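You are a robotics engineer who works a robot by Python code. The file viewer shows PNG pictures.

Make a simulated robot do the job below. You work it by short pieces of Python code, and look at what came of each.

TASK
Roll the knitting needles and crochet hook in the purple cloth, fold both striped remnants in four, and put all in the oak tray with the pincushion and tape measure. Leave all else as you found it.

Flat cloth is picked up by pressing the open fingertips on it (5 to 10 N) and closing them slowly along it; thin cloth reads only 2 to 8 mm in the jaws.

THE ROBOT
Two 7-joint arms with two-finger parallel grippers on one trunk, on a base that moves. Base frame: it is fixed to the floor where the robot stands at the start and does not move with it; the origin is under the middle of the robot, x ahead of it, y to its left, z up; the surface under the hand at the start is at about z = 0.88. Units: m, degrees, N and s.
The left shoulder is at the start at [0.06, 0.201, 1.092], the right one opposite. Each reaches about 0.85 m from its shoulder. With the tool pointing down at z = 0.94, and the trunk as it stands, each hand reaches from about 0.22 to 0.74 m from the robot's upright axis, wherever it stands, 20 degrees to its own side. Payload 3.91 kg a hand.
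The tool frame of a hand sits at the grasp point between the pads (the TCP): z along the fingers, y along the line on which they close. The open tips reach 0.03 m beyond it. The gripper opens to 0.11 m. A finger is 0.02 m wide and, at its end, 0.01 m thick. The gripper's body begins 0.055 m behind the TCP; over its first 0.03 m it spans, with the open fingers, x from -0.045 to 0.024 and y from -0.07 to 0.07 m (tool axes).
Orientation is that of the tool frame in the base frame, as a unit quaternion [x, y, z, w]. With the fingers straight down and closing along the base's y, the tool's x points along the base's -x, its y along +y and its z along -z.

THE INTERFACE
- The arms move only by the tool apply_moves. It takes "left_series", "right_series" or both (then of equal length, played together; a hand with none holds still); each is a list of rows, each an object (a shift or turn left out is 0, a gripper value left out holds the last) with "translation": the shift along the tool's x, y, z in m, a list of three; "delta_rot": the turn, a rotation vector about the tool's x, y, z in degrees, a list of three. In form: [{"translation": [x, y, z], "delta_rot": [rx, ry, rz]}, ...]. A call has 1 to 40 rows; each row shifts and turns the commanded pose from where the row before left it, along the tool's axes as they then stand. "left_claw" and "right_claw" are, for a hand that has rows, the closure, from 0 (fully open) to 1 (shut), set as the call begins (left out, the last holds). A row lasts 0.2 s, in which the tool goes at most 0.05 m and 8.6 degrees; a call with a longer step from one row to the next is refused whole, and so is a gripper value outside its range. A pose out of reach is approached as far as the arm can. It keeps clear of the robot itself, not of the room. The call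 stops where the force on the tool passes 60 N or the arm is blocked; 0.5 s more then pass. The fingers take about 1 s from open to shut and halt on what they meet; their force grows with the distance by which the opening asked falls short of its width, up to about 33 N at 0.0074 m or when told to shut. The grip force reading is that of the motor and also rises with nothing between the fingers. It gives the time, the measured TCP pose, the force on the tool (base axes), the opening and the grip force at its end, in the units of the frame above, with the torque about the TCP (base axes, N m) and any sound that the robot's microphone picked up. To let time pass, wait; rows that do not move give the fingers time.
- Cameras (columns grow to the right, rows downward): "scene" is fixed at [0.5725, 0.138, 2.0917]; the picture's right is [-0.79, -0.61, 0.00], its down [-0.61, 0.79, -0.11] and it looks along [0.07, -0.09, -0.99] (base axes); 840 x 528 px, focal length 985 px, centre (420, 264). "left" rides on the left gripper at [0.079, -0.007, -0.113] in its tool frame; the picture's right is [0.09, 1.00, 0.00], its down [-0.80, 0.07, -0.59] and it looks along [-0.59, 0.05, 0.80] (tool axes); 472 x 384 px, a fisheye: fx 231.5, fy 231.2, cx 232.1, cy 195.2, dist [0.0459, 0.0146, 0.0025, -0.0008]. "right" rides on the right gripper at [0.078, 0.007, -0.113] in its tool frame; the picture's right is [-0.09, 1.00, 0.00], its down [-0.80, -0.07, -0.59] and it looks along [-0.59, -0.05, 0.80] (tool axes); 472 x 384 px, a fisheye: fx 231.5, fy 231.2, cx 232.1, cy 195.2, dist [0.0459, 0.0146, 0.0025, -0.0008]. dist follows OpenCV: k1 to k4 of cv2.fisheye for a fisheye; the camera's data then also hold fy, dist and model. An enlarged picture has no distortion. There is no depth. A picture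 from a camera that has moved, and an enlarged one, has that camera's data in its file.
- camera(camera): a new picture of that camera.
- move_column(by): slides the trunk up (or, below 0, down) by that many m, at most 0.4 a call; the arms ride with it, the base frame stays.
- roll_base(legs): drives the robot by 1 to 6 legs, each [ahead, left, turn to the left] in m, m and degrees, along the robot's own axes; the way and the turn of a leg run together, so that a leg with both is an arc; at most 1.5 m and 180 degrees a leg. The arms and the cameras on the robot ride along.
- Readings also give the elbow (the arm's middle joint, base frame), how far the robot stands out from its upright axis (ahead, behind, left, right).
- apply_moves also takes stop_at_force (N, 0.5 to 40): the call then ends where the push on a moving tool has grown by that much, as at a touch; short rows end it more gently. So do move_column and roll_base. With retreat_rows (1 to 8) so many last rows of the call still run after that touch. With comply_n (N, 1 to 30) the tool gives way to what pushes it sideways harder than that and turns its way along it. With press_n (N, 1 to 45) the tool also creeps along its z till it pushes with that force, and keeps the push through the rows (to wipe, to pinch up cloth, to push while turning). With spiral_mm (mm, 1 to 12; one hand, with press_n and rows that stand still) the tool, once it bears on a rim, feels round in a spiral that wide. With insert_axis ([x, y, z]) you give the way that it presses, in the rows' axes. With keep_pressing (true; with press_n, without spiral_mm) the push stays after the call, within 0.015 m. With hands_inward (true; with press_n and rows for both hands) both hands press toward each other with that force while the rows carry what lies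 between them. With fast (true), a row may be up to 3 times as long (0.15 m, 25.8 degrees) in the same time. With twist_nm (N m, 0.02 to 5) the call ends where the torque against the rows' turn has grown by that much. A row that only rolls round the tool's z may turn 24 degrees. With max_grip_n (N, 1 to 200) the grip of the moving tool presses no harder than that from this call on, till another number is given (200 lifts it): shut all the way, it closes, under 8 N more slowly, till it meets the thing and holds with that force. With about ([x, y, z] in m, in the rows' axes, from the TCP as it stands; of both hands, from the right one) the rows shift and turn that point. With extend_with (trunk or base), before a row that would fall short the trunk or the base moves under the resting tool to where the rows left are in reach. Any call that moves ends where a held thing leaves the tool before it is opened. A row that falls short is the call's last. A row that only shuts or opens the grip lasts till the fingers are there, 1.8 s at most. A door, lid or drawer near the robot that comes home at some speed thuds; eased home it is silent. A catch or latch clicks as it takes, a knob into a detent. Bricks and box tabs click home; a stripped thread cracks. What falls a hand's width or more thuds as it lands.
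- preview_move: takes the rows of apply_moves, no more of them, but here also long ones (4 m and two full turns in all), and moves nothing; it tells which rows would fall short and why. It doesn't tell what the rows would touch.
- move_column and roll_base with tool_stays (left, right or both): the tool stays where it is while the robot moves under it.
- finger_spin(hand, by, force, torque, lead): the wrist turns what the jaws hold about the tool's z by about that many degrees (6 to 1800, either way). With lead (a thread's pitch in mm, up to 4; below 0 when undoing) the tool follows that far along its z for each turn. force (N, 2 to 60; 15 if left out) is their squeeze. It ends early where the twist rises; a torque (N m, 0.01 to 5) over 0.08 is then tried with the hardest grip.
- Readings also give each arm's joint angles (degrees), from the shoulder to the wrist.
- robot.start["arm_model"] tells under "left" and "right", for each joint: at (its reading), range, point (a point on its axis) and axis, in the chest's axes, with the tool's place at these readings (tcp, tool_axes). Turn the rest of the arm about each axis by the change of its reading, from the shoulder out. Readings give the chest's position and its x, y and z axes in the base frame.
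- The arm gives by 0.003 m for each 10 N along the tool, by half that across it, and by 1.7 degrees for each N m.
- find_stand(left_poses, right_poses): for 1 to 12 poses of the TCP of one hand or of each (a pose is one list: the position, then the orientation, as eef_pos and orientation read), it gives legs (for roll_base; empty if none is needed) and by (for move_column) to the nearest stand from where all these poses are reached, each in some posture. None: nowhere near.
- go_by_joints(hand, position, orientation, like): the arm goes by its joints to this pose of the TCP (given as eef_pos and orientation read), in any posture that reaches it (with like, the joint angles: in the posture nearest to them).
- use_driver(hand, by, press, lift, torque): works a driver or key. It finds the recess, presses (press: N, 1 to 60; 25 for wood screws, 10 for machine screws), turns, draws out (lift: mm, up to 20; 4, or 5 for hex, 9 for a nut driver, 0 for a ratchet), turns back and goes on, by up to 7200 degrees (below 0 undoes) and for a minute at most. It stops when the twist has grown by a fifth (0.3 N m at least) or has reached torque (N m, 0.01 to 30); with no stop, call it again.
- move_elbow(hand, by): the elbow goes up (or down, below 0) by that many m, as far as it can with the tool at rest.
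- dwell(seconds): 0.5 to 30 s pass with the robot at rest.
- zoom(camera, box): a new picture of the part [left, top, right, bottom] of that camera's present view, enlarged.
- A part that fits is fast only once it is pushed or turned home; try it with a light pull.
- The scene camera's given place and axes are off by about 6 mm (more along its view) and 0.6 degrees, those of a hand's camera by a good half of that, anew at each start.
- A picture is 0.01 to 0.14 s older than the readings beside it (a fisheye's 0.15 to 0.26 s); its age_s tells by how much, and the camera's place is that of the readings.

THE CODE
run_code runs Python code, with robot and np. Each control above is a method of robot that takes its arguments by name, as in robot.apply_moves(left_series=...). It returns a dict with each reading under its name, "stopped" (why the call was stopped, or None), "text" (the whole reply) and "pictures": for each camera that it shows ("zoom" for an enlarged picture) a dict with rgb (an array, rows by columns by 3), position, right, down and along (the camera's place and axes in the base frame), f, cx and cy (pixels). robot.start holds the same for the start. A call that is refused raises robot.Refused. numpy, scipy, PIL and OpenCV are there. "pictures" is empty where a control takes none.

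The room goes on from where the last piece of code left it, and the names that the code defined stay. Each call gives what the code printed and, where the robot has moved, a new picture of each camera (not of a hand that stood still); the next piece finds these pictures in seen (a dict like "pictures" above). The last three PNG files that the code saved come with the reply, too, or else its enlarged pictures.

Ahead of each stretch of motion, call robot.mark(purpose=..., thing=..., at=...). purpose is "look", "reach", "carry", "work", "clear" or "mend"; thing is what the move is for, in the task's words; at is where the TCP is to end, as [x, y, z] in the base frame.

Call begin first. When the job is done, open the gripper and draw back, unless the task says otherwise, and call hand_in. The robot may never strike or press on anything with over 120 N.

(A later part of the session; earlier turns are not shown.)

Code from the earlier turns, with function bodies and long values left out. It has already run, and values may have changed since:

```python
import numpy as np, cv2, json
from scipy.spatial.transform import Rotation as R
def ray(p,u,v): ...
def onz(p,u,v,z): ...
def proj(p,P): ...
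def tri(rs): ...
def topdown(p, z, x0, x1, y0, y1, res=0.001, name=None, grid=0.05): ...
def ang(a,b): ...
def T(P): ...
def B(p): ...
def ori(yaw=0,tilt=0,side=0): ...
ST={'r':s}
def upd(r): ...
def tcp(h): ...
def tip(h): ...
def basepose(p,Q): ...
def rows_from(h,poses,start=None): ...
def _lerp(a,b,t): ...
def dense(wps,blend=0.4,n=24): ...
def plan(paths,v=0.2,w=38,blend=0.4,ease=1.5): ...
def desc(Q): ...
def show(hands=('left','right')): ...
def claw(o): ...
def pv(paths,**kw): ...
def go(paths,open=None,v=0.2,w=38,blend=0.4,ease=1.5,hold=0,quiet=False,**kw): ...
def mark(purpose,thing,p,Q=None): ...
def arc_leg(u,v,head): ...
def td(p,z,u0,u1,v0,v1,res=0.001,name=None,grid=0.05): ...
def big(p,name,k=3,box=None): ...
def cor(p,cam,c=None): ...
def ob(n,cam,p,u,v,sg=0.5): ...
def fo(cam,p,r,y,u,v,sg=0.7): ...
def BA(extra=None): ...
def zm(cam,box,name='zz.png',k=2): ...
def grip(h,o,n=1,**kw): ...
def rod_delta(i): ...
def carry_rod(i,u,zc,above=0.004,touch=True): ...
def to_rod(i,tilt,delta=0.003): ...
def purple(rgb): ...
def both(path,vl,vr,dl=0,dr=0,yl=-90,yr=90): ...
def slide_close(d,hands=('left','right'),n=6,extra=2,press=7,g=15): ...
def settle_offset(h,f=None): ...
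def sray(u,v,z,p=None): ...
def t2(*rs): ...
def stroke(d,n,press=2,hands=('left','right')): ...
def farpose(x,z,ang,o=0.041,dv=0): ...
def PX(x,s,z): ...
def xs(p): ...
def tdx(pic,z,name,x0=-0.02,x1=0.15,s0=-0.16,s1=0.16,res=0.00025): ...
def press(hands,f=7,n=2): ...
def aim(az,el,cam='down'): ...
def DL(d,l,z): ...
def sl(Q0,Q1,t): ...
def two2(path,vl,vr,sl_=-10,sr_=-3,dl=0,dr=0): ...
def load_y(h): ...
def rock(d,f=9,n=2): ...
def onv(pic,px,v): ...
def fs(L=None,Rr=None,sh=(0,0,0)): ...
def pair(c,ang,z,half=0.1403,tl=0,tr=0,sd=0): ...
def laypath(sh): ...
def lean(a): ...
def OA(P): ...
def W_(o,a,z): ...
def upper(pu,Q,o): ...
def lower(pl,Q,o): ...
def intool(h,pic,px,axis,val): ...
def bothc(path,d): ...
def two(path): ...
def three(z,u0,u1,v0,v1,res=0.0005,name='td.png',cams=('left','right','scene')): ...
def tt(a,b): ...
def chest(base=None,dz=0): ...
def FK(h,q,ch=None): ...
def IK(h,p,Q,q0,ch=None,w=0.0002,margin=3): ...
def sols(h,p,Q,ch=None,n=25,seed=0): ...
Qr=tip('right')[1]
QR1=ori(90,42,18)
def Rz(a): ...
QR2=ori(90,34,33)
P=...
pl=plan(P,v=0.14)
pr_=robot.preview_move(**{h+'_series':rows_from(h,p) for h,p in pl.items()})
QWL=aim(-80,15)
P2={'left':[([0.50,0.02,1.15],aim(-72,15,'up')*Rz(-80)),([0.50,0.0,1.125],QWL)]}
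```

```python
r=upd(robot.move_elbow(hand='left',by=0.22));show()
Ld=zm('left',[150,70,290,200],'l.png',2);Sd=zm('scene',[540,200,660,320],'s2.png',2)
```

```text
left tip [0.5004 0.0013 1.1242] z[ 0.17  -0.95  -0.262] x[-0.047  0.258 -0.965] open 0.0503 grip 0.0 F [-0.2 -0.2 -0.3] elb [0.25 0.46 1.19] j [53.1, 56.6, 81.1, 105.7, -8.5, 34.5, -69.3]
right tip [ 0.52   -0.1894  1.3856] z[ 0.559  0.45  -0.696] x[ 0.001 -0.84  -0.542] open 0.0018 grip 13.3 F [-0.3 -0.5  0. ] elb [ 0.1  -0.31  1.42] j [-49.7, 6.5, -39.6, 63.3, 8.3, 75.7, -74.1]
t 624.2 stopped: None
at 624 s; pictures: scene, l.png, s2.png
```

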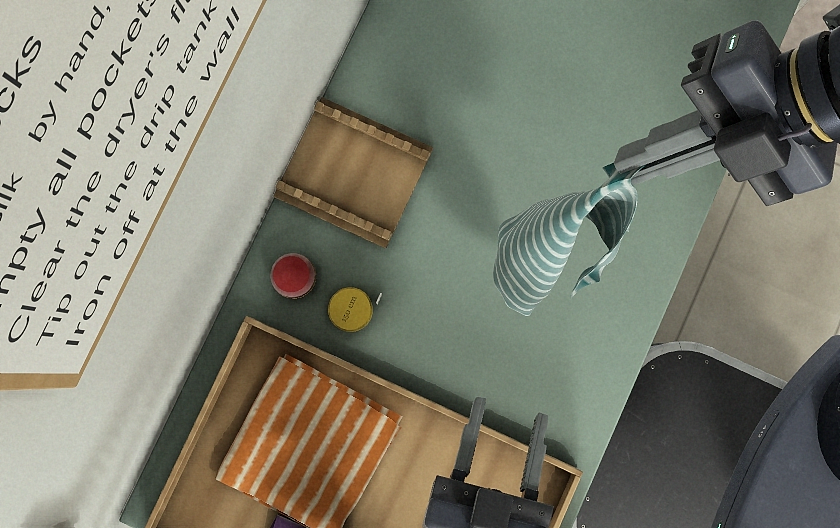

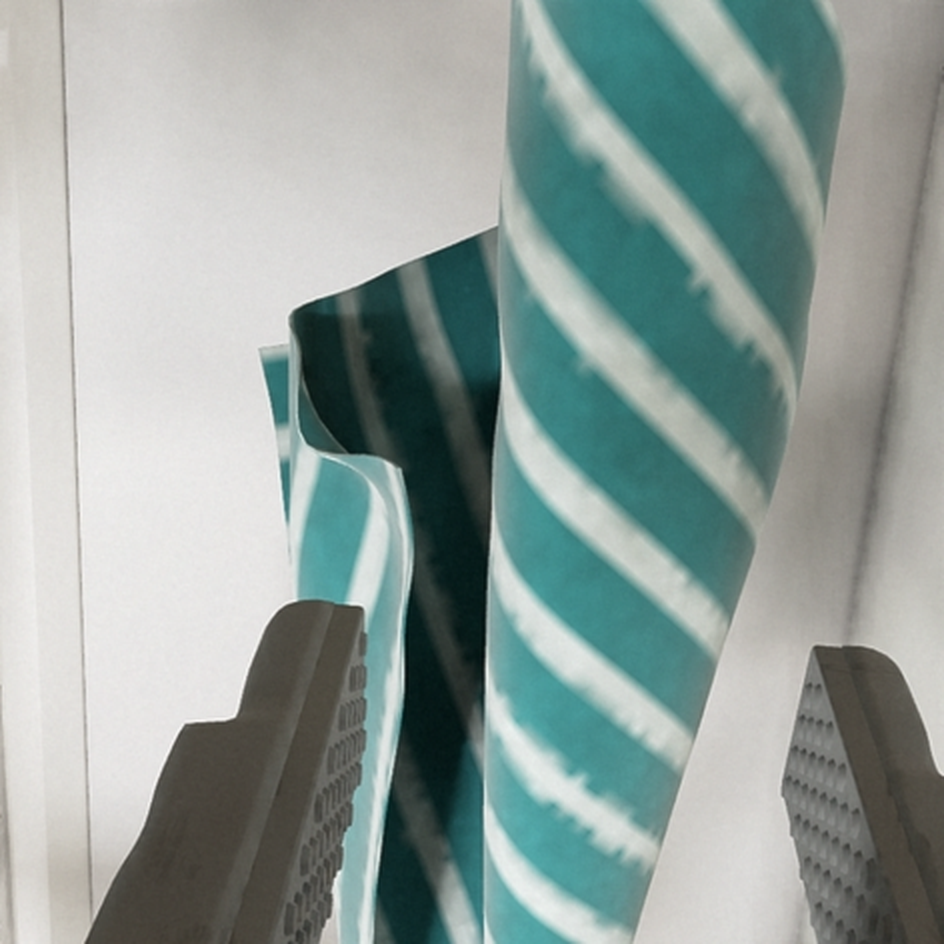

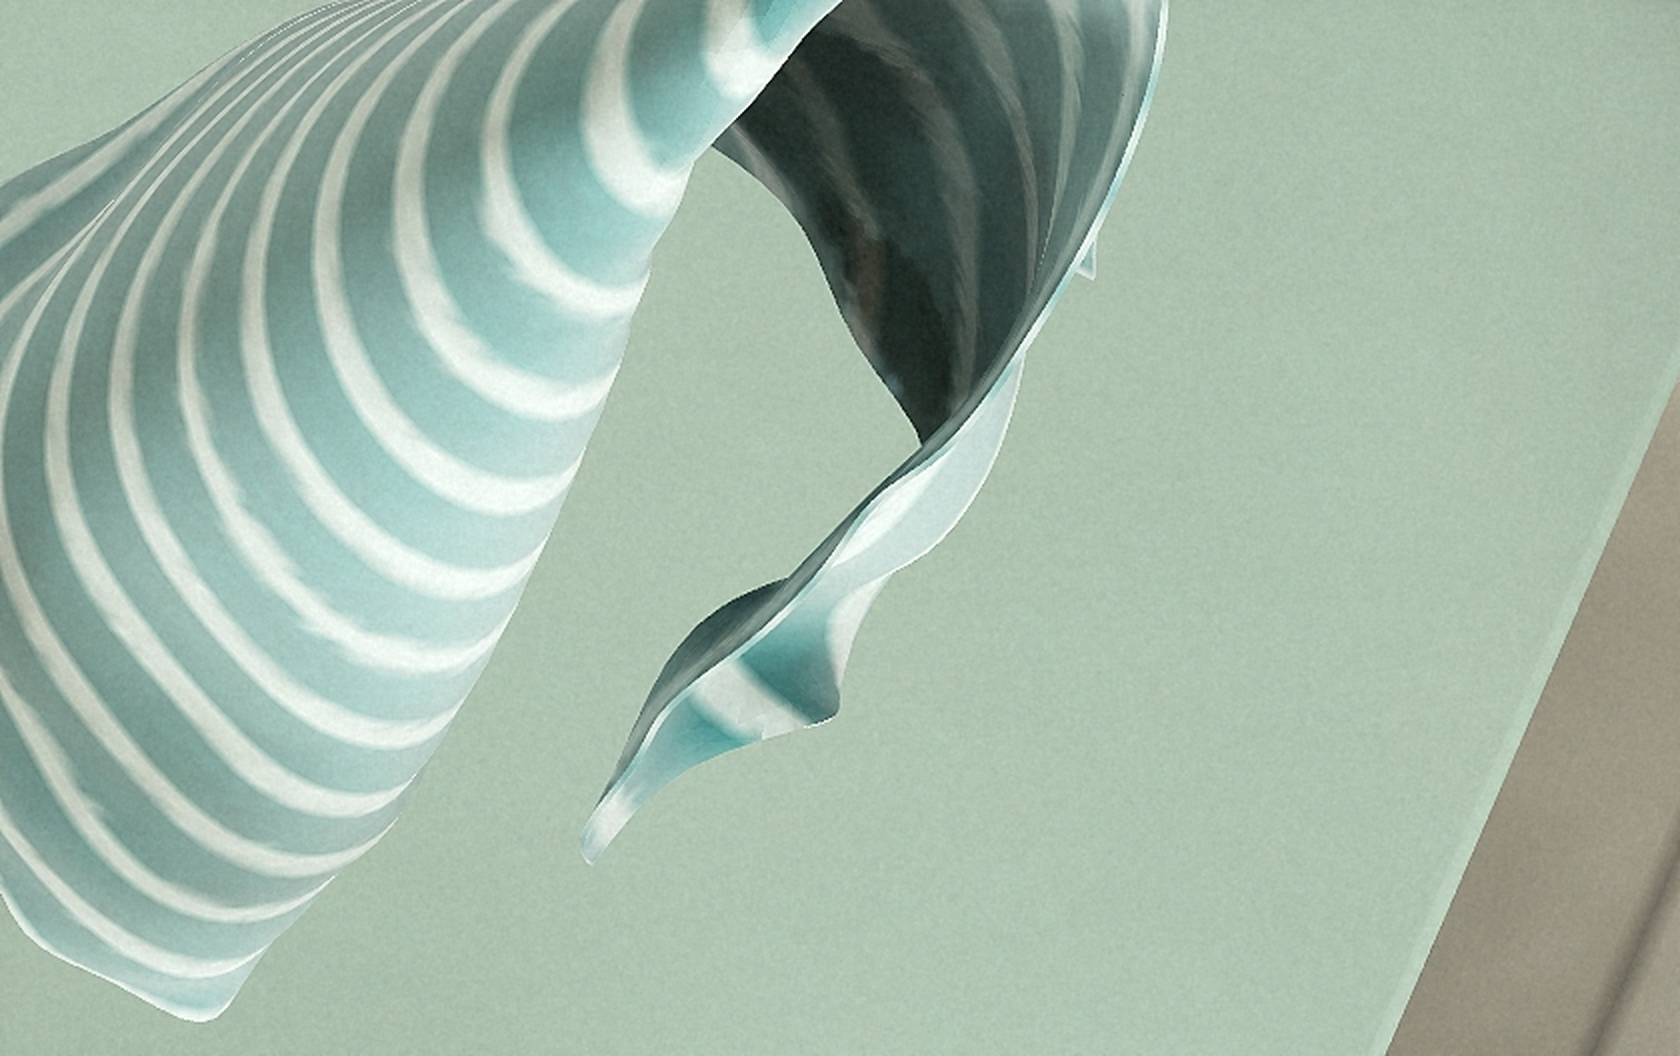

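```python
s=cor(Sd,'scene');rr=cor(Ld,'left');p,Q=tip('left')
for k,a,b in [('A',(592,863),(402,467)),('st2',(760,738),(358,458)),('k',(838,715),(305,445)),('st3',(860,620),(298,400))]:
    X,e=tt(a,b);print(k,X,e,np.round(Q.inv().apply(X-p),4))
for b in [(410,510),(413,560),(408,620),(402,700),(392,780)]:
    X,e=min((tt(a,b) for a in [(581,845),(590,818),(610,785),(635,750),(655,715),(690,680),(740,645),(790,600),(830,555),(880,490)]),key=lambda x:x[1][0]);print(b,X,e,np.round(Q.inv().apply(X-p),4))
for a in [(420,770),(500,630),(570,480)]:
    X=T(onz(s,a[0]/2,a[1]/2,1.09));print('lobe',X,np.round(Q.inv().apply(X-p),4))
```

```text
A [ 0.4906 -0.1212  1.1092] [0.0, 0.0] [-0.0166 -0.0312  0.1186]
st2 [ 0.4814 -0.1417  1.1103] [0.0021, 0.0021] [-0.0225 -0.0439  0.1363]
k [ 0.4726 -0.1482  1.1088] [0.0004, 0.0004] [-0.0224 -0.0537  0.1413]
st3 [ 0.4725 -0.1605  1.1006] [0.0008, 0.0008] [-0.0176 -0.056   0.1551]
(410, 510) [ 0.4933 -0.1288  1.1181] [0.0, 0.0] [-0.0273 -0.0299  0.124 ]
(413, 560) [ 0.4943 -0.1275  1.1278] [0.0, 0.0] [-0.0363 -0.0287  0.1203]
(408, 620) [ 0.4945 -0.1304  1.1405] [0.0002, 0.0002] [-0.0494 -0.0291  0.1198]
(402, 700) [ 0.4945 -0.137   1.1594] [0.0001, 0.0001] [-0.0693 -0.0302  0.1211]
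(392, 780) [ 0.4933 -0.1396  1.1785] [0.0003, 0.0003] [-0.0883 -0.0318  0.1184]
lobe [ 0.5109 -0.1251  1.09  ] [-0.     -0.0119  0.1308]
lobe [ 0.5092 -0.1438  1.09  ] [-0.0048 -0.0169  0.1482]
lobe [ 0.5089 -0.1631  1.09  ] [-0.0097 -0.0206  0.1665]
at 624 s; pictures: none, as the robot has not moved
```

```python
A_=np.array([0.4906,-0.1212,1.1092]);Qg=aim(-98,12)
pg=A_+Qg.apply([-0.010,-0.002,0.022])
for X in ([0.4814,-0.1417,1.1103],[0.4933,-0.1288,1.1181],[0.4943,-0.1275,1.1278],[0.4726,-0.1482,1.1088]): print(np.round(Qg.inv().apply(np.array(X)-pg),4))
P={'left':[(pg-Qg.apply([0,0,0.06]),Qg),(pg,Qg)]};pv(P,v=0.1)
mark('reach','teal striped remnant',pg,Qg)
r=go(P,v=0.1,open={'left':0.03},hold=1)
Ld=zm('left',[170,110,300,220],'l.png',2);Sd=zm('scene',[530,220,650,340],'s2.png',1)
```

```text
[ 0.0044 -0.0043 -0.0011]
[-0.0002  0.0057 -0.0169]
[-0.0094  0.0065 -0.0203]
[ 0.0043 -0.0121  0.0067]
rows 9 every row is in reach
left tip [ 0.4857 -0.145   1.1146] z[-0.137 -0.969 -0.204] x[ 0.028  0.202 -0.979] open 0.0303 grip 0.0 F [-0.1  0.1 -0.4] elb [0.36 0.35 1.16] j [27.0, 70.0, 74.0, 91.8, -10.9, 39.6, -72.5]
t 626.5 stopped: None
at 628 s; pictures: scene, left, l.png, s2.png
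```

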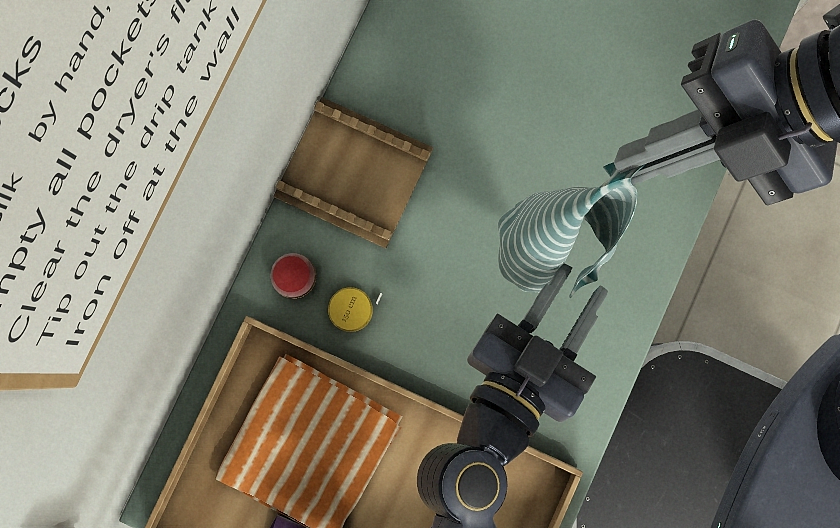

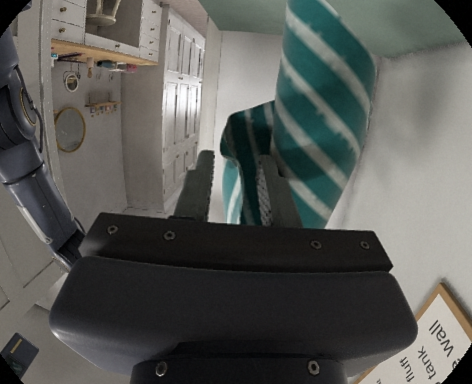

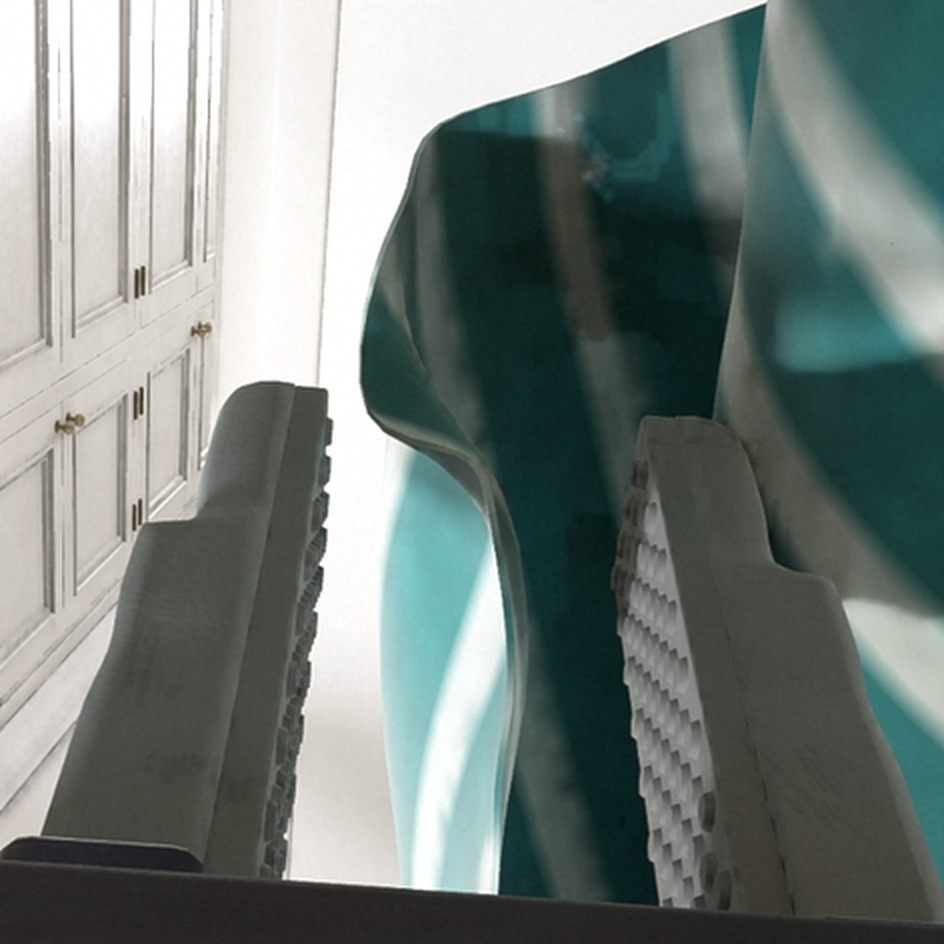

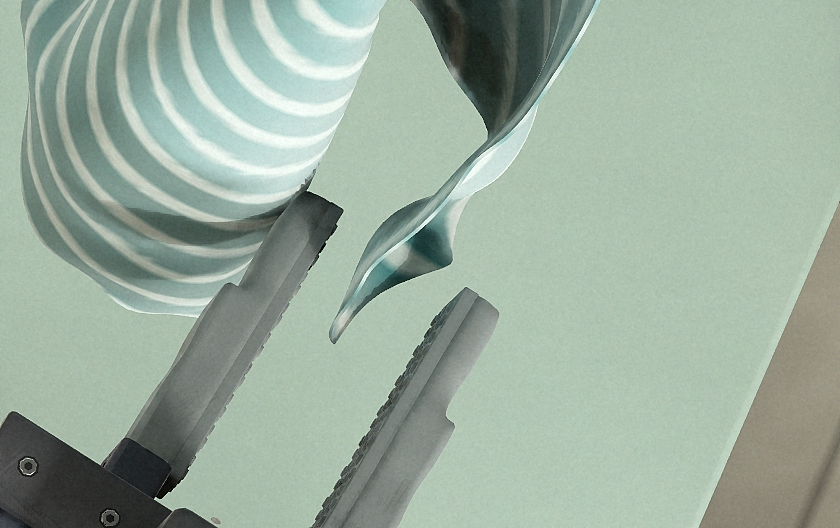

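```python
r=grip('left',0.0,n=4,max_grip_n=12)
Ld=zm('left',[170,110,300,220],'l.png',2);Sd=zm('scene',[530,220,650,340],'s2.png',1)
print(np.linalg.norm(tip('left')[0]-tip('right')[0]))
```

```text
left tip [ 0.4855 -0.1443  1.1149] z[-0.134 -0.97  -0.205] x[ 0.031  0.203 -0.979] open 0.0018 grip 13.1 F [-0.2  0.  -0.5] elb [0.36 0.36 1.16] j [27.1, 70.0, 74.0, 91.9, -10.9, 39.6, -72.6]
t 631.0 stopped: None
0.27652504072620954
at 632 s; pictures: scene, left, l.png, s2.png
```

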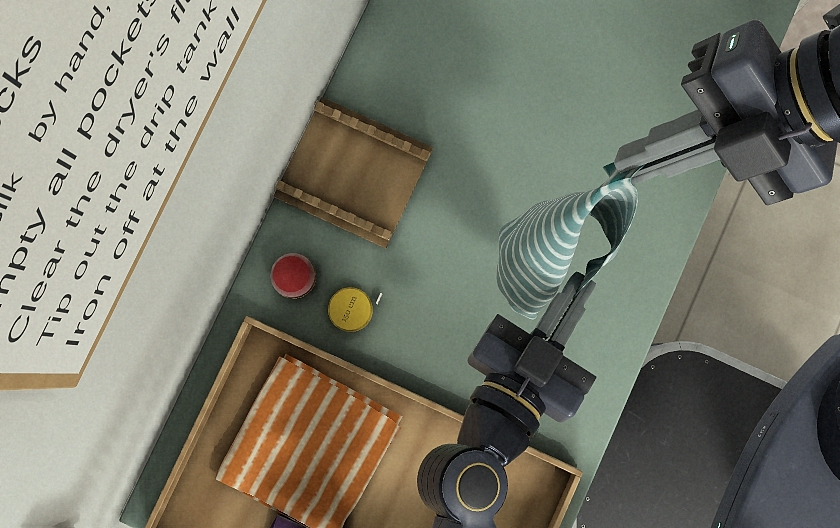

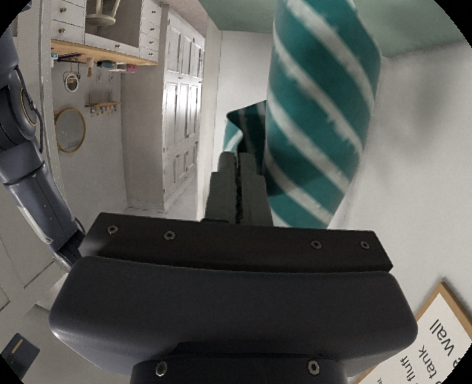

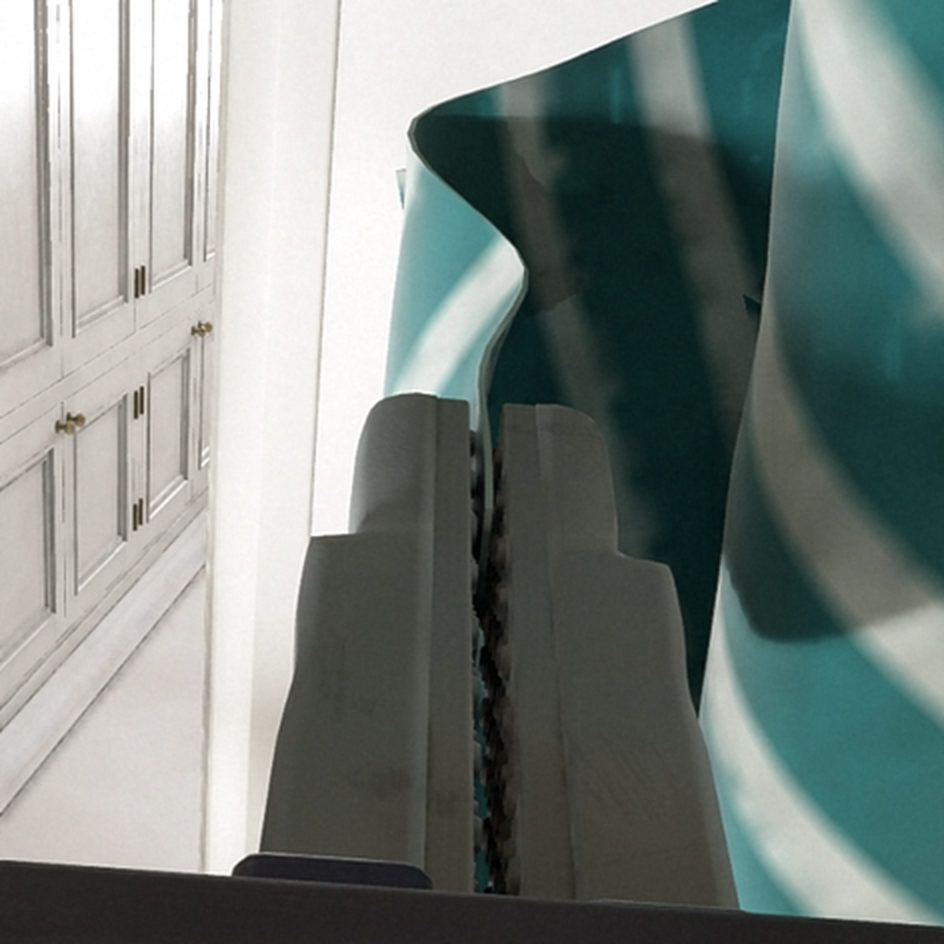

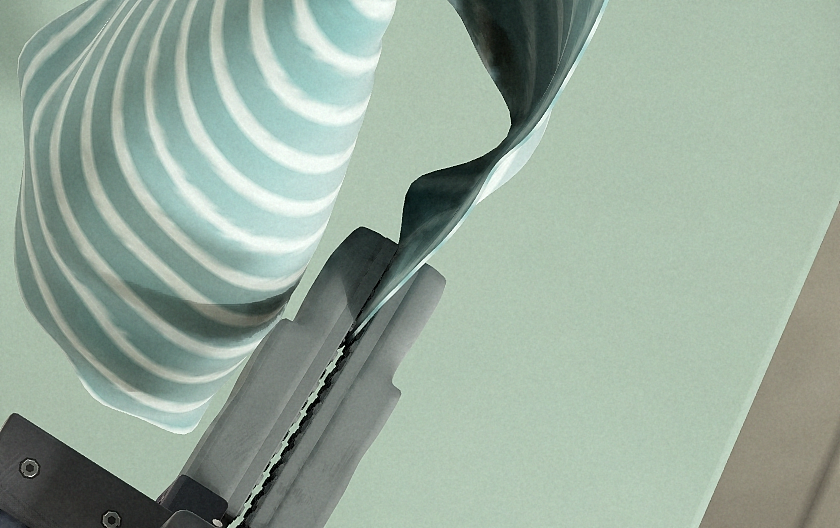

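```python
def track(h,poses,q,ch):
    out=[]
    for p,Q in poses:
        q,e=IK(h,np.array(p,float),Q,q,ch,margin=4);out.append((q,e,FK(h,q,ch)[2]))
    return out
def foldpath(v0,sg,un=0.345,D=0.28,tl=0,tr=8):
    K=[(0.0,1.20,25),(0.06,1.165,28),(0.12,1.10,32),(0.20,0.98,35),(0.10,0.95,35),(0.015,0.895,35)]
    return {'left':[([un+D,v0+sg*a,z],ori(-180,tl,sg*s)) for a,z,s in K],'right':[([un,v0+sg*a,z],ori(0,tr,sg*s)) for a,z,s in K]}
qL0=np.array([-30,40,-30,90,20,45,-120.]);qR0=np.array([-40,25,-20,90,-20,55,-40.])
for base,v0,sg in [((0.05,0.0,-30),-0.12,-1),((0.05,0.05,-40),-0.10,-1),((0.02,-0.02,-20),-0.10,-1),((0.02,-0.02,-35),-0.10,-1),((0.02,-0.02,-35),-0.28,1),((0.02,-0.02,0),-0.06,-1)]:
    ch=chest(base);Pp=foldpath(v0,sg);print(base,v0,sg)
    for h,q0 in (('left',qL0),('right',qR0)):
        o=track(h,Pp[h],q0,ch)
        print('  ',h,'err',np.round([x[1] for x in o],3),np.round(o[0][0]),np.round(o[3][0]),np.round(o[-1][0]),'elb',np.round(o[3][2][3],2))
```

```text
(0.05, 0.0, -30) -0.12 -1
   left err [0. 0. 0. 0. 0. 0.] [ -22.   26.  -27.   63.   14.   81. -154.] [ -18.   54.  -15.   67.   29.   44. -160.] [  23.   44.   17.   93.    4.   30. -168.] elb [0.42 0.   1.31]
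   right err [0. 0. 0. 0. 0. 0.] [-81.  28. -22.  85. -25.  92.  28.] [-64.  37. -34. 121. -50.  44.  39.] [-77.  60. -20. 110. -35.  48.  58.] elb [ 0.12 -0.18  1.41]
(0.05, 0.05, -40) -0.1 -1
   left err [0. 0. 0. 0. 0. 0.] [ -20.   20.  -32.   68.   13.   79. -153.] [ -13.   49.  -18.   72.   31.   42. -161.] [  33.   40.   19.   98.    5.   26. -168.] elb [0.43 0.02 1.32]
   right err [0. 0. 0. 0. 0. 0.] [-81.  30. -21.  82. -25.  88.  21.] [-64.  42. -33. 114. -48.  40.  30.] [-80.  62. -21. 108. -36.  45.  51.] elb [ 0.11 -0.13  1.4 ]
(0.02, -0.02, -20) -0.1 -1
   left err [0. 0. 0. 0. 0. 0.] [ -19.   38.  -22.   47.   17.   88. -158.] [ -21.   62.  -14.   54.   27.   53. -161.] [  16.   53.   18.   80.   -0.   39. -168.] elb [0.39 0.01 1.28]
   right err [0. 0. 0. 0. 0. 0.] [-81.  32. -27.  81. -23.  94.  32.] [-65.  37. -38. 121. -45.  47.  42.] [-75.  62. -22. 105. -29.  52.  57.] elb [ 0.12 -0.18  1.41]
(0.02, -0.02, -35) -0.1 -1
   left err [0. 0. 0. 0. 0. 0.] [ -13.   22.  -30.   63.   15.   84. -161.] [ -10.   48.  -18.   72.   32.   46. -168.] [  41.   43.   27.   92.   -4.   34. -168.] elb [ 0.41 -0.    1.32]
   right err [0. 0. 0. 0. 0. 0.] [-84.  39. -24.  72. -20.  93.  24.] [-70.  46. -34. 110. -39.  45.  32.] [-83.  67. -21.  97. -26.  53.  48.] elb [ 0.1  -0.15  1.39]
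(0.02, -0.02, -35) -0.28 1
   left err [0.083 0.047 0.001 0.    0.    0.021] [ -30.   62.  -47.   23.    0.  111. -145.] [ -29.   64.  -56.   63.   -2.   84. -152.] [ -16.   93.  -50.    6.    6.  110. -137.] elb [ 0.35 -0.11  1.28]
   right err [0. 0. 0. 0. 0. 0.] [-37.  21. -17.  78.  13.  87. -12.] [-40.  38.  -3. 111.  34.  37. -22.] [-13.  46.  -8. 104.  29.  46. -46.] elb [ 0.1  -0.28  1.39]
(0.02, -0.02, 0) -0.06 -1
   left err [0. 0. 0. 0. 0. 0.] [ -26.   63.  -21.   10.   24.  106. -157.] [ -33.   80.  -15.   28.   30.   67. -159.] [  -2.   67.   19.   61.   -4.   50. -168.] elb [0.36 0.03 1.21]
   right err [0. 0. 0. 0. 0. 0.] [-78.  25. -30.  87. -23.  99.  46.] [-61.  26. -41. 132. -49.  53.  57.] [-66.  57. -22. 112. -28.  55.  69.] elb [ 0.15 -0.2   1.43]
at 632 s; pictures: none, as the robot has not moved
```

```python
def basenow():
    x,y,hd=ST['r']['robot x, y, heading'];p=T(np.array([x,y,0.]));return p[0],p[1],hd-12.7
def remap(paths,base):
    "poses meant for a future base -> same poses relative to the present base"
    u0,v0,p0=basenow();Rr_=R.from_euler('z',p0-base[2],degrees=True)
    return {h:[(Rr_.apply(np.array(p,float)-[base[0],base[1],0])+[u0,v0,0],Rr_*Q) for p,Q in w] for h,w in paths.items()}
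def cat(*Ps): return {h:sum((P[h] for P in Ps),[]) for h in Ps[0]}
def pvl(paths,**kw):
    pl=plan(paths,**kw);r=robot.preview_move(**{h+'_series':rows_from(h,p)[:40] for h,p in pl.items()});print(len(next(iter(pl.values()))),r['text']);return 'every row' in r['text']
BS=(0.03,0.08,-35)
def fp(K,v0,un=0.345,D=0.275,tl=0,tr=8,yl=-172,yr=0):
    return {'left':[([un+D,v0-a,z],ori(yl,tl,-s)) for a,z,s in K],'right':[([un,v0-a,z],ori(yr,tr,-s)) for a,z,s in K]}
H=remap(fp([(-0.03,1.25,25)],-0.12),BS);print(H['left'][0][0],desc(H['left'][0][1]),H['right'][0][0],desc(H['right'][0][1]))
Ql=tip('left')[1];Qr=tip('right')[1]
M={'left':[([0.52,-0.08,1.15],sl(Ql,H['left'][0][1],0.35)),([0.575,0.0,1.21],sl(Ql,H['left'][0][1],0.7))],
   'right':[([0.49,-0.215,1.35],sl(Qr,H['right'][0][1],0.35)),([0.44,-0.19,1.30],sl(Qr,H['right'][0][1],0.7))]}
P=cat(M,H);pl=plan(P,v=0.14)
print([round(float(np.linalg.norm(a[0]-b[0])),3) for a,b in zip(pl['left'],pl['right'])])
K=[(0.0,1.185,25),(0.06,1.15,28),(0.12,1.085,32),(0.19,0.98,35),(0.10,0.95,35),(0.015,0.895,35)]
pvl(cat(P,remap(fp(K,-0.12),BS)),v=0.22)
```

```text
[0.6015 0.178  1.25  ] z[ 0.241 -0.347 -0.906] x[ 0.741  0.669 -0.059] [0.3757 0.021  1.25  ] z[ 0.353 -0.264 -0.897] x[-0.78  -0.613 -0.126]
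[0.271, 0.257, 0.248, 0.241, 0.236, 0.233, 0.235, 0.244, 0.255, 0.265, 0.264, 0.263, 0.263, 0.264, 0.266, 0.27, 0.273, 0.275]
26 every row is in reach
at 633 s; pictures: scene
```

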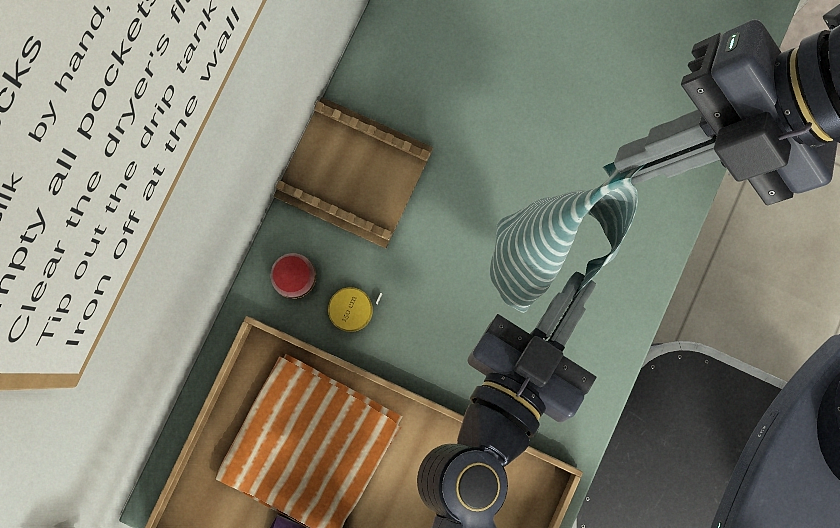

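```python
M={'left':[([0.52,-0.08,1.17],sl(Ql,H['left'][0][1],0.35)),([0.575,0.01,1.23],sl(Ql,H['left'][0][1],0.7))],
   'right':[([0.49,-0.215,1.365],sl(Qr,H['right'][0][1],0.35)),([0.44,-0.19,1.315],sl(Qr,H['right'][0][1],0.7))]}
P=cat(M,H)
if pvl(P,v=0.15):
    mark('work','teal striped remnant',[0.62,-0.09,1.25],ori(-172,0,-25))
    r=go(P,v=0.15)
    r=upd(robot.roll_base(legs=[arc_leg(BS[0],BS[1],12.7+BS[2])]));show();print(basenow())
    Ld=zm('left',[30,20,300,230],'l.png',2);Rd=zm('right',[170,20,440,230],'r.png',2)
```

```text
18 every row is in reach
left tip [0.6031 0.1774 1.2488] z[ 0.239 -0.352 -0.905] x[ 0.741  0.669 -0.065] open 0.0018 grip 13.2 F [-0.1 -0.2 -0.2] elb [0.28 0.33 1.32] j [19.1, 38.9, 64.6, 45.5, -42.1, 97.5, -116.2]
right tip [0.3755 0.0229 1.2506] z[ 0.35  -0.258 -0.9  ] x[-0.778 -0.616 -0.126] open 0.0018 grip 13.5 F [ 0.3 -0.4  0.2] elb [ 0.11 -0.17  1.43] j [-77.2, 29.3, -22.9, 72.7, -26.2, 96.6, 15.5]
t 638.2 stopped: None
left tip [ 0.6199 -0.098   1.2492] z[-0.007 -0.425 -0.905] x[ 0.991  0.12  -0.064] open 0.0018 grip 13.4 F [-0.5  0.1 -0.2] elb [0.45 0.22 1.32] j [19.1, 38.9, 64.6, 45.6, -42.1, 97.5, -116.2]
right tip [ 0.3443 -0.0926  1.2511] z[ 0.139 -0.419 -0.897] x[-0.99  -0.055 -0.128] open 0.0018 grip 12.9 F [-0.2 -0.5 -0.1] elb [ 0.02 -0.1   1.43] j [-77.5, 29.3, -22.9, 72.9, -26.6, 96.7, 15.6]
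t 640.5 stopped: None
(np.float64(0.027400784404198044), np.float64(0.08064916003303851), -35.3)
at 642 s; pictures: scene, right, left, l.png, r.png
```

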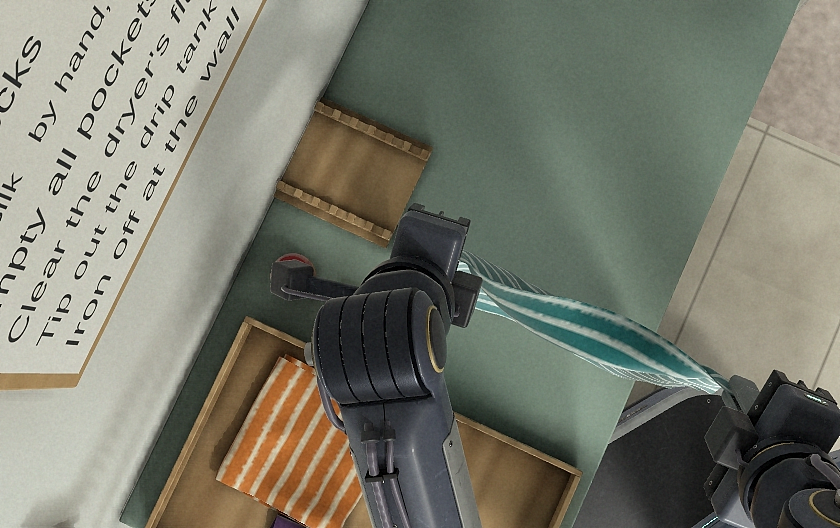

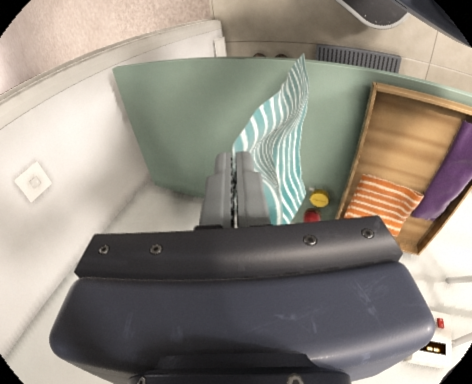

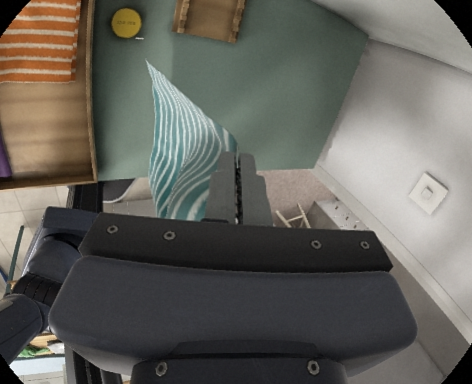

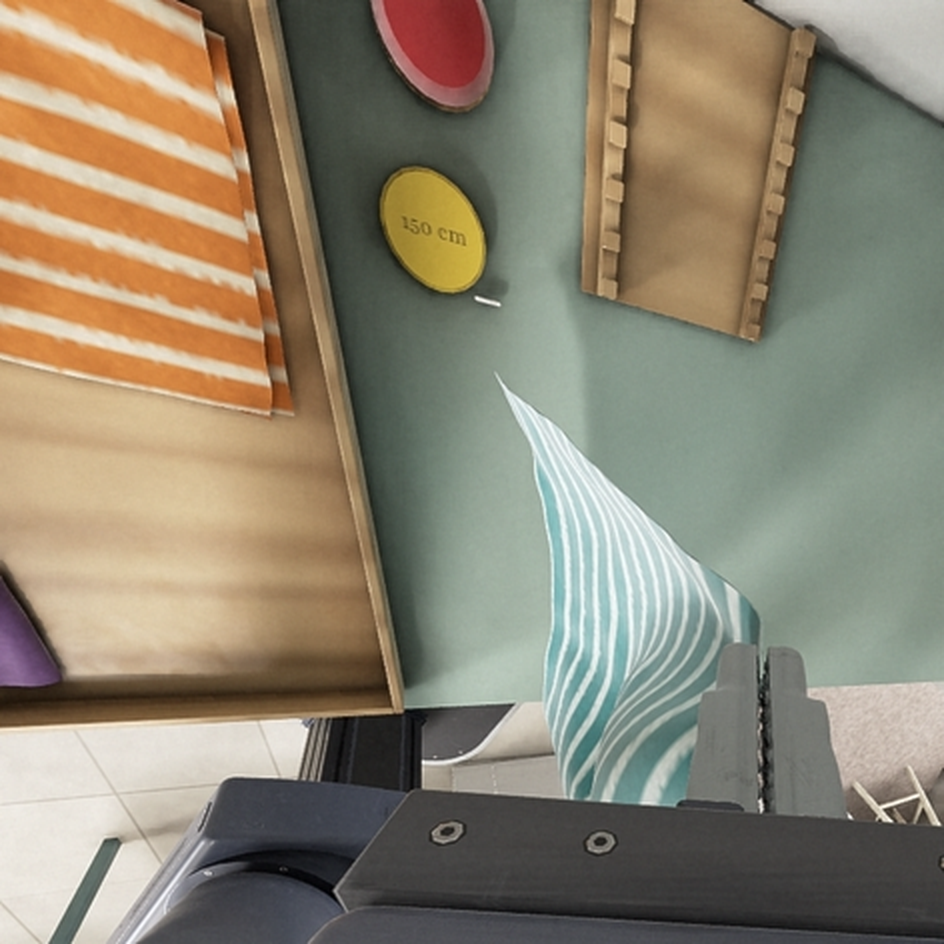

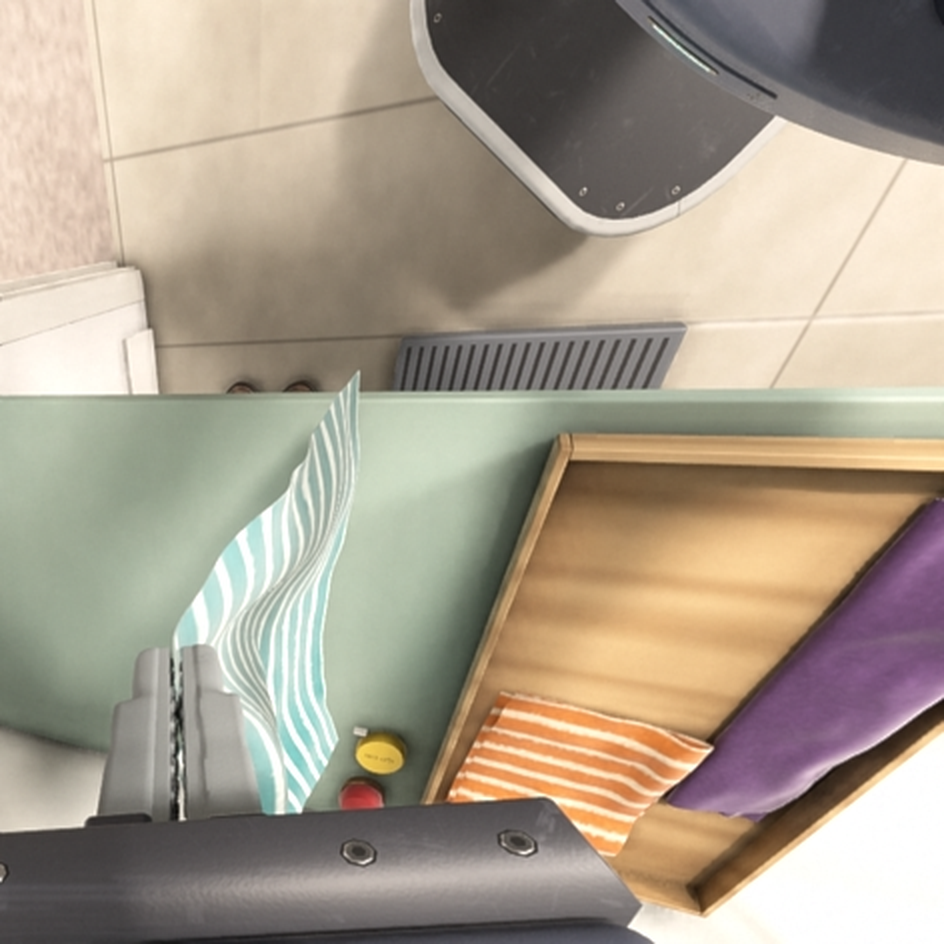

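```python
r=upd(robot.dwell(seconds=2))
Ld=zm('left',[120,40,250,220],'l.png',2);Rd=zm('right',[220,40,340,230],'r.png',2);Sd=zm('scene',[450,230,750,420],'s2.png',2)
```

```text
at 645 s; pictures: scene, l.png, r.png, s2.png
```

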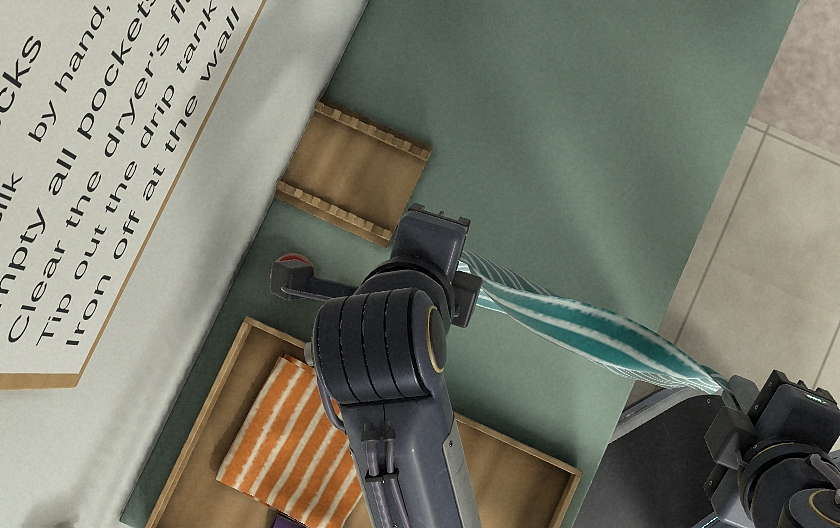

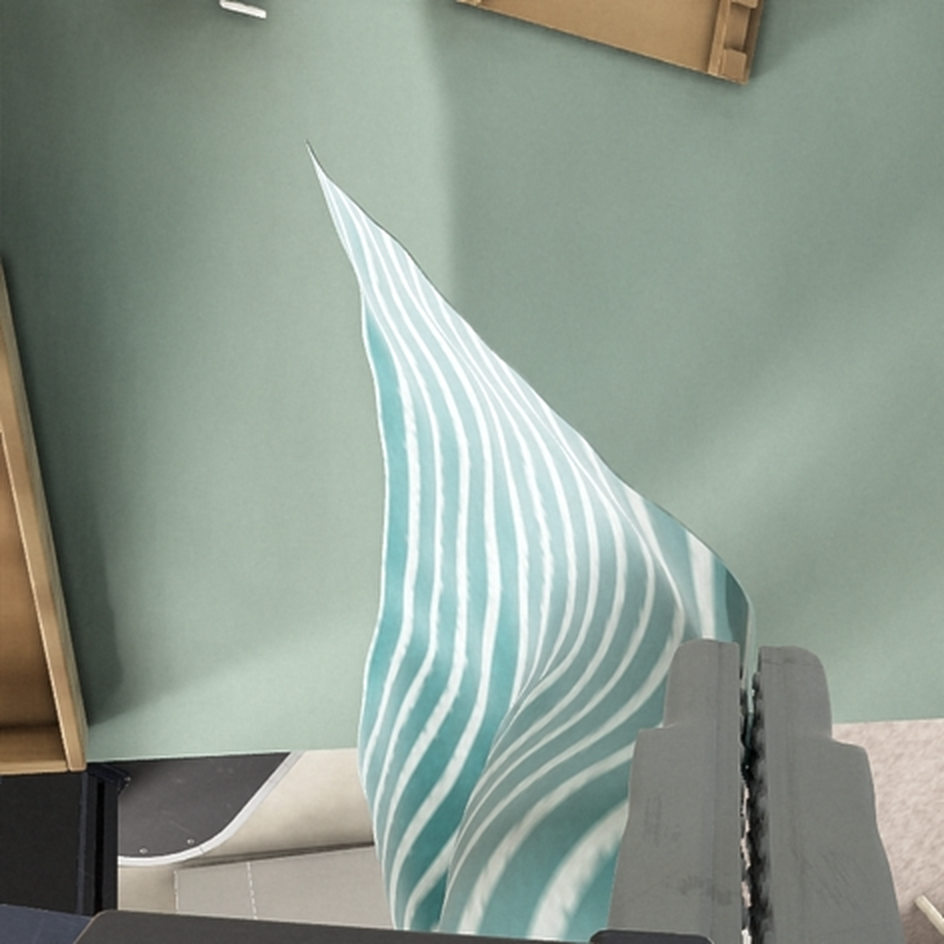

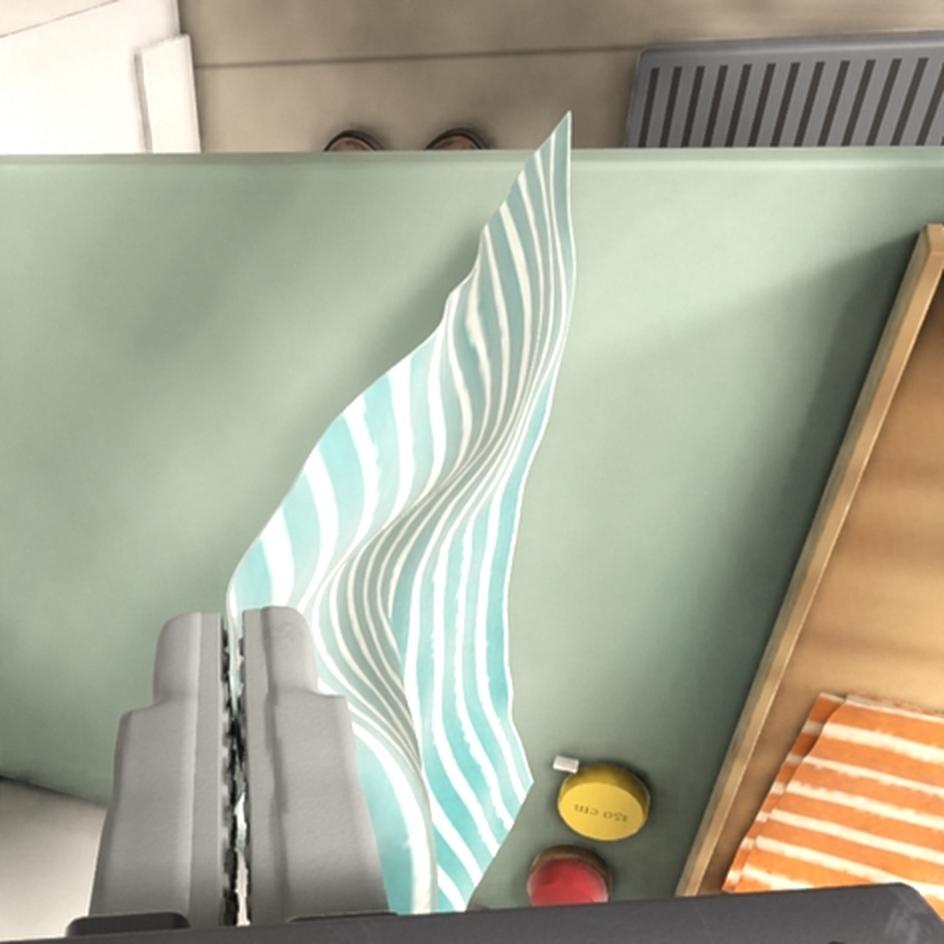

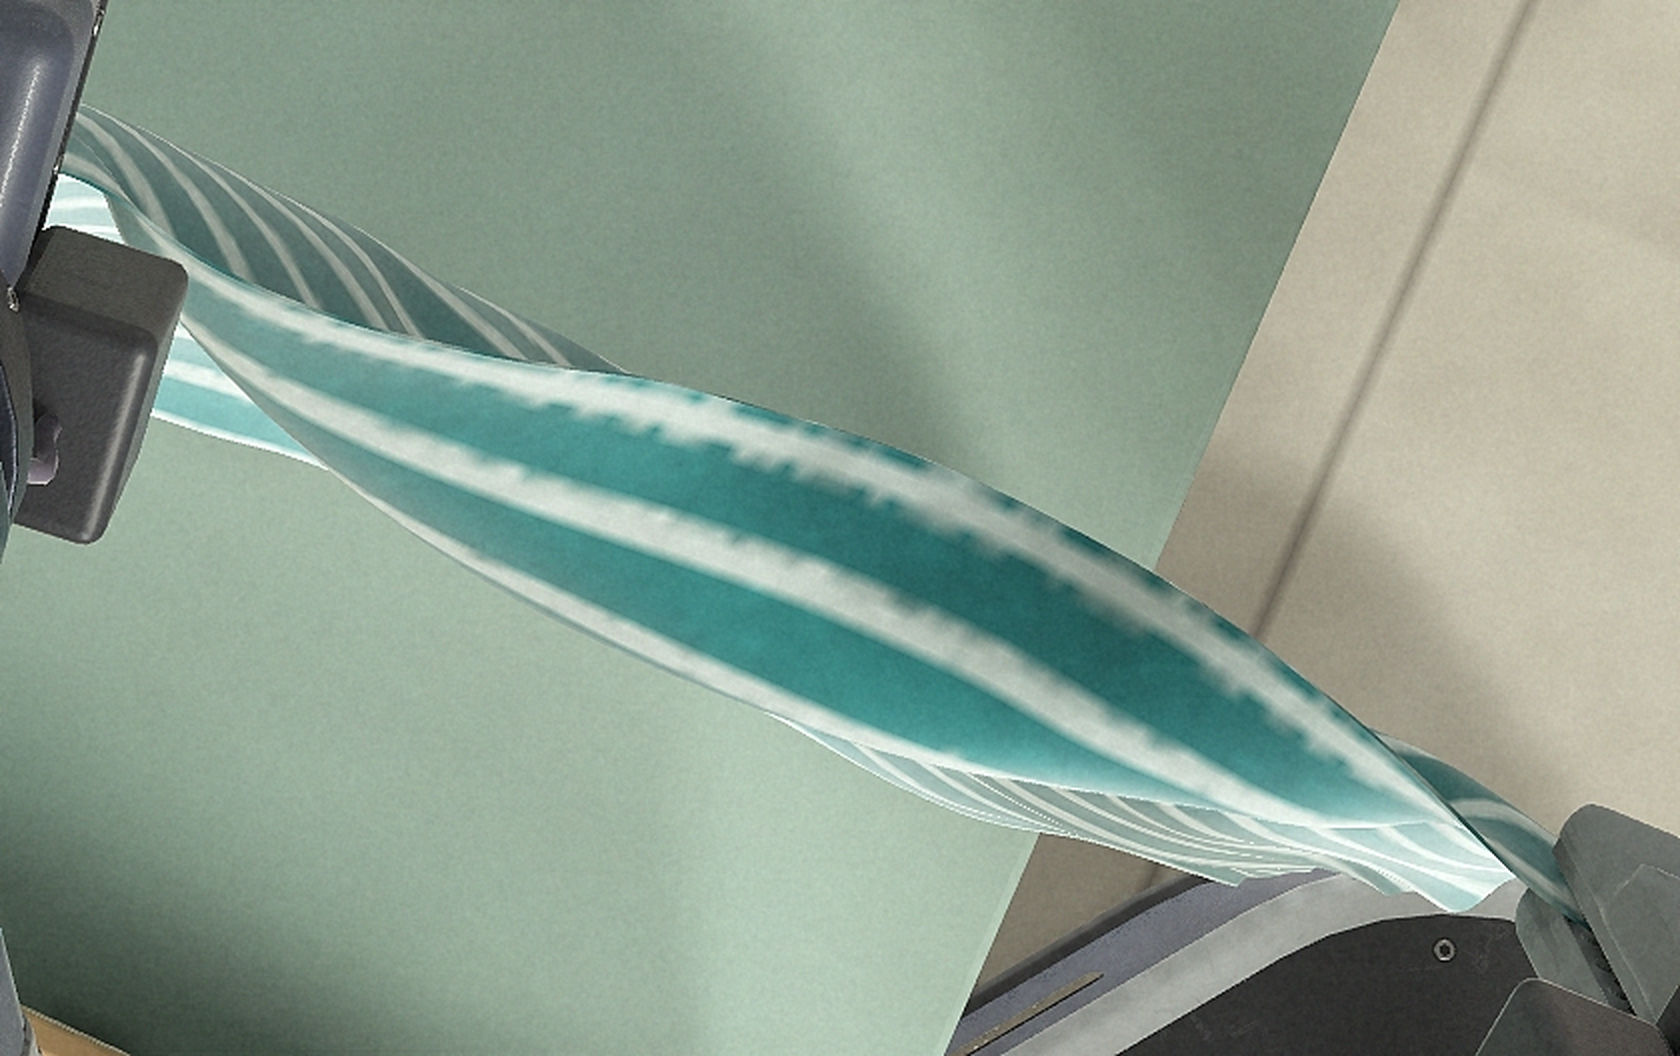

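```python
l=cor(Ld,'left');rr=cor(Rd,'right');s=cor(Sd,'scene')
Ff=t2(ray(l,307/2,141/2),ray(rr,533/2,781/2));print('far',Ff)
print('near',t2(ray(rr,570/2,110/2),ray(s,1235/2,884/2)),T(onz(rr,570/2,110/2,Ff[0][2])))
# top edge points
print(tip('left')[0],tip('right')[0])
```

```text
far (array([ 0.6513, -0.0662,  0.9436]), [0.0032, 0.0032])
near (array([ 0.3263, -0.0953,  0.9378]), [0.0002, 0.0002]) [ 0.3252 -0.0942  0.9436]
[ 0.6208 -0.0973  1.2488] [ 0.3451 -0.092   1.2509]
at 645 s; pictures: none, as the robot has not moved
```

```python
kw=dict(un=0.348,D=0.297,tl=0,tr=4,yl=-176)
K=[(-0.015,1.20,25),(0.045,1.17,28),(0.115,1.10,32),(0.205,0.98,35),(0.10,0.95,35),(0.015,0.895,35)]
if pvl(fp(K,-0.12,**kw),v=0.15):
    mark('work','teal striped remnant',[0.645,-0.325,0.98],ori(-176,0,-35))
    r=go(fp(K[:1],-0.12,**kw),v=0.08,hold=3)
    Sd=zm('scene',[420,220,750,420],'s2.png',1)
```

```text
20 every row is in reach
left tip [ 0.6449 -0.1052  1.2003] z[-0.002 -0.425 -0.905] x[ 0.997  0.065 -0.033] open 0.0018 grip 13.0 F [-0.2 -0.1  0. ] elb [0.46 0.22 1.3 ] j [22.3, 42.3, 63.7, 49.2, -43.1, 91.4, -121.5]
right tip [ 0.3467 -0.1065  1.2   ] z[ 0.073 -0.42  -0.905] x[-0.997 -0.031 -0.066] open 0.0018 grip 13.0 F [-0.5 -0.4  0.1] elb [ 0.03 -0.1   1.42] j [-74.7, 30.5, -23.0, 79.8, -25.6, 91.4, 17.0]
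t 647.0 stopped: None
at 647 s; pictures: scene, right, left, s2.png
```

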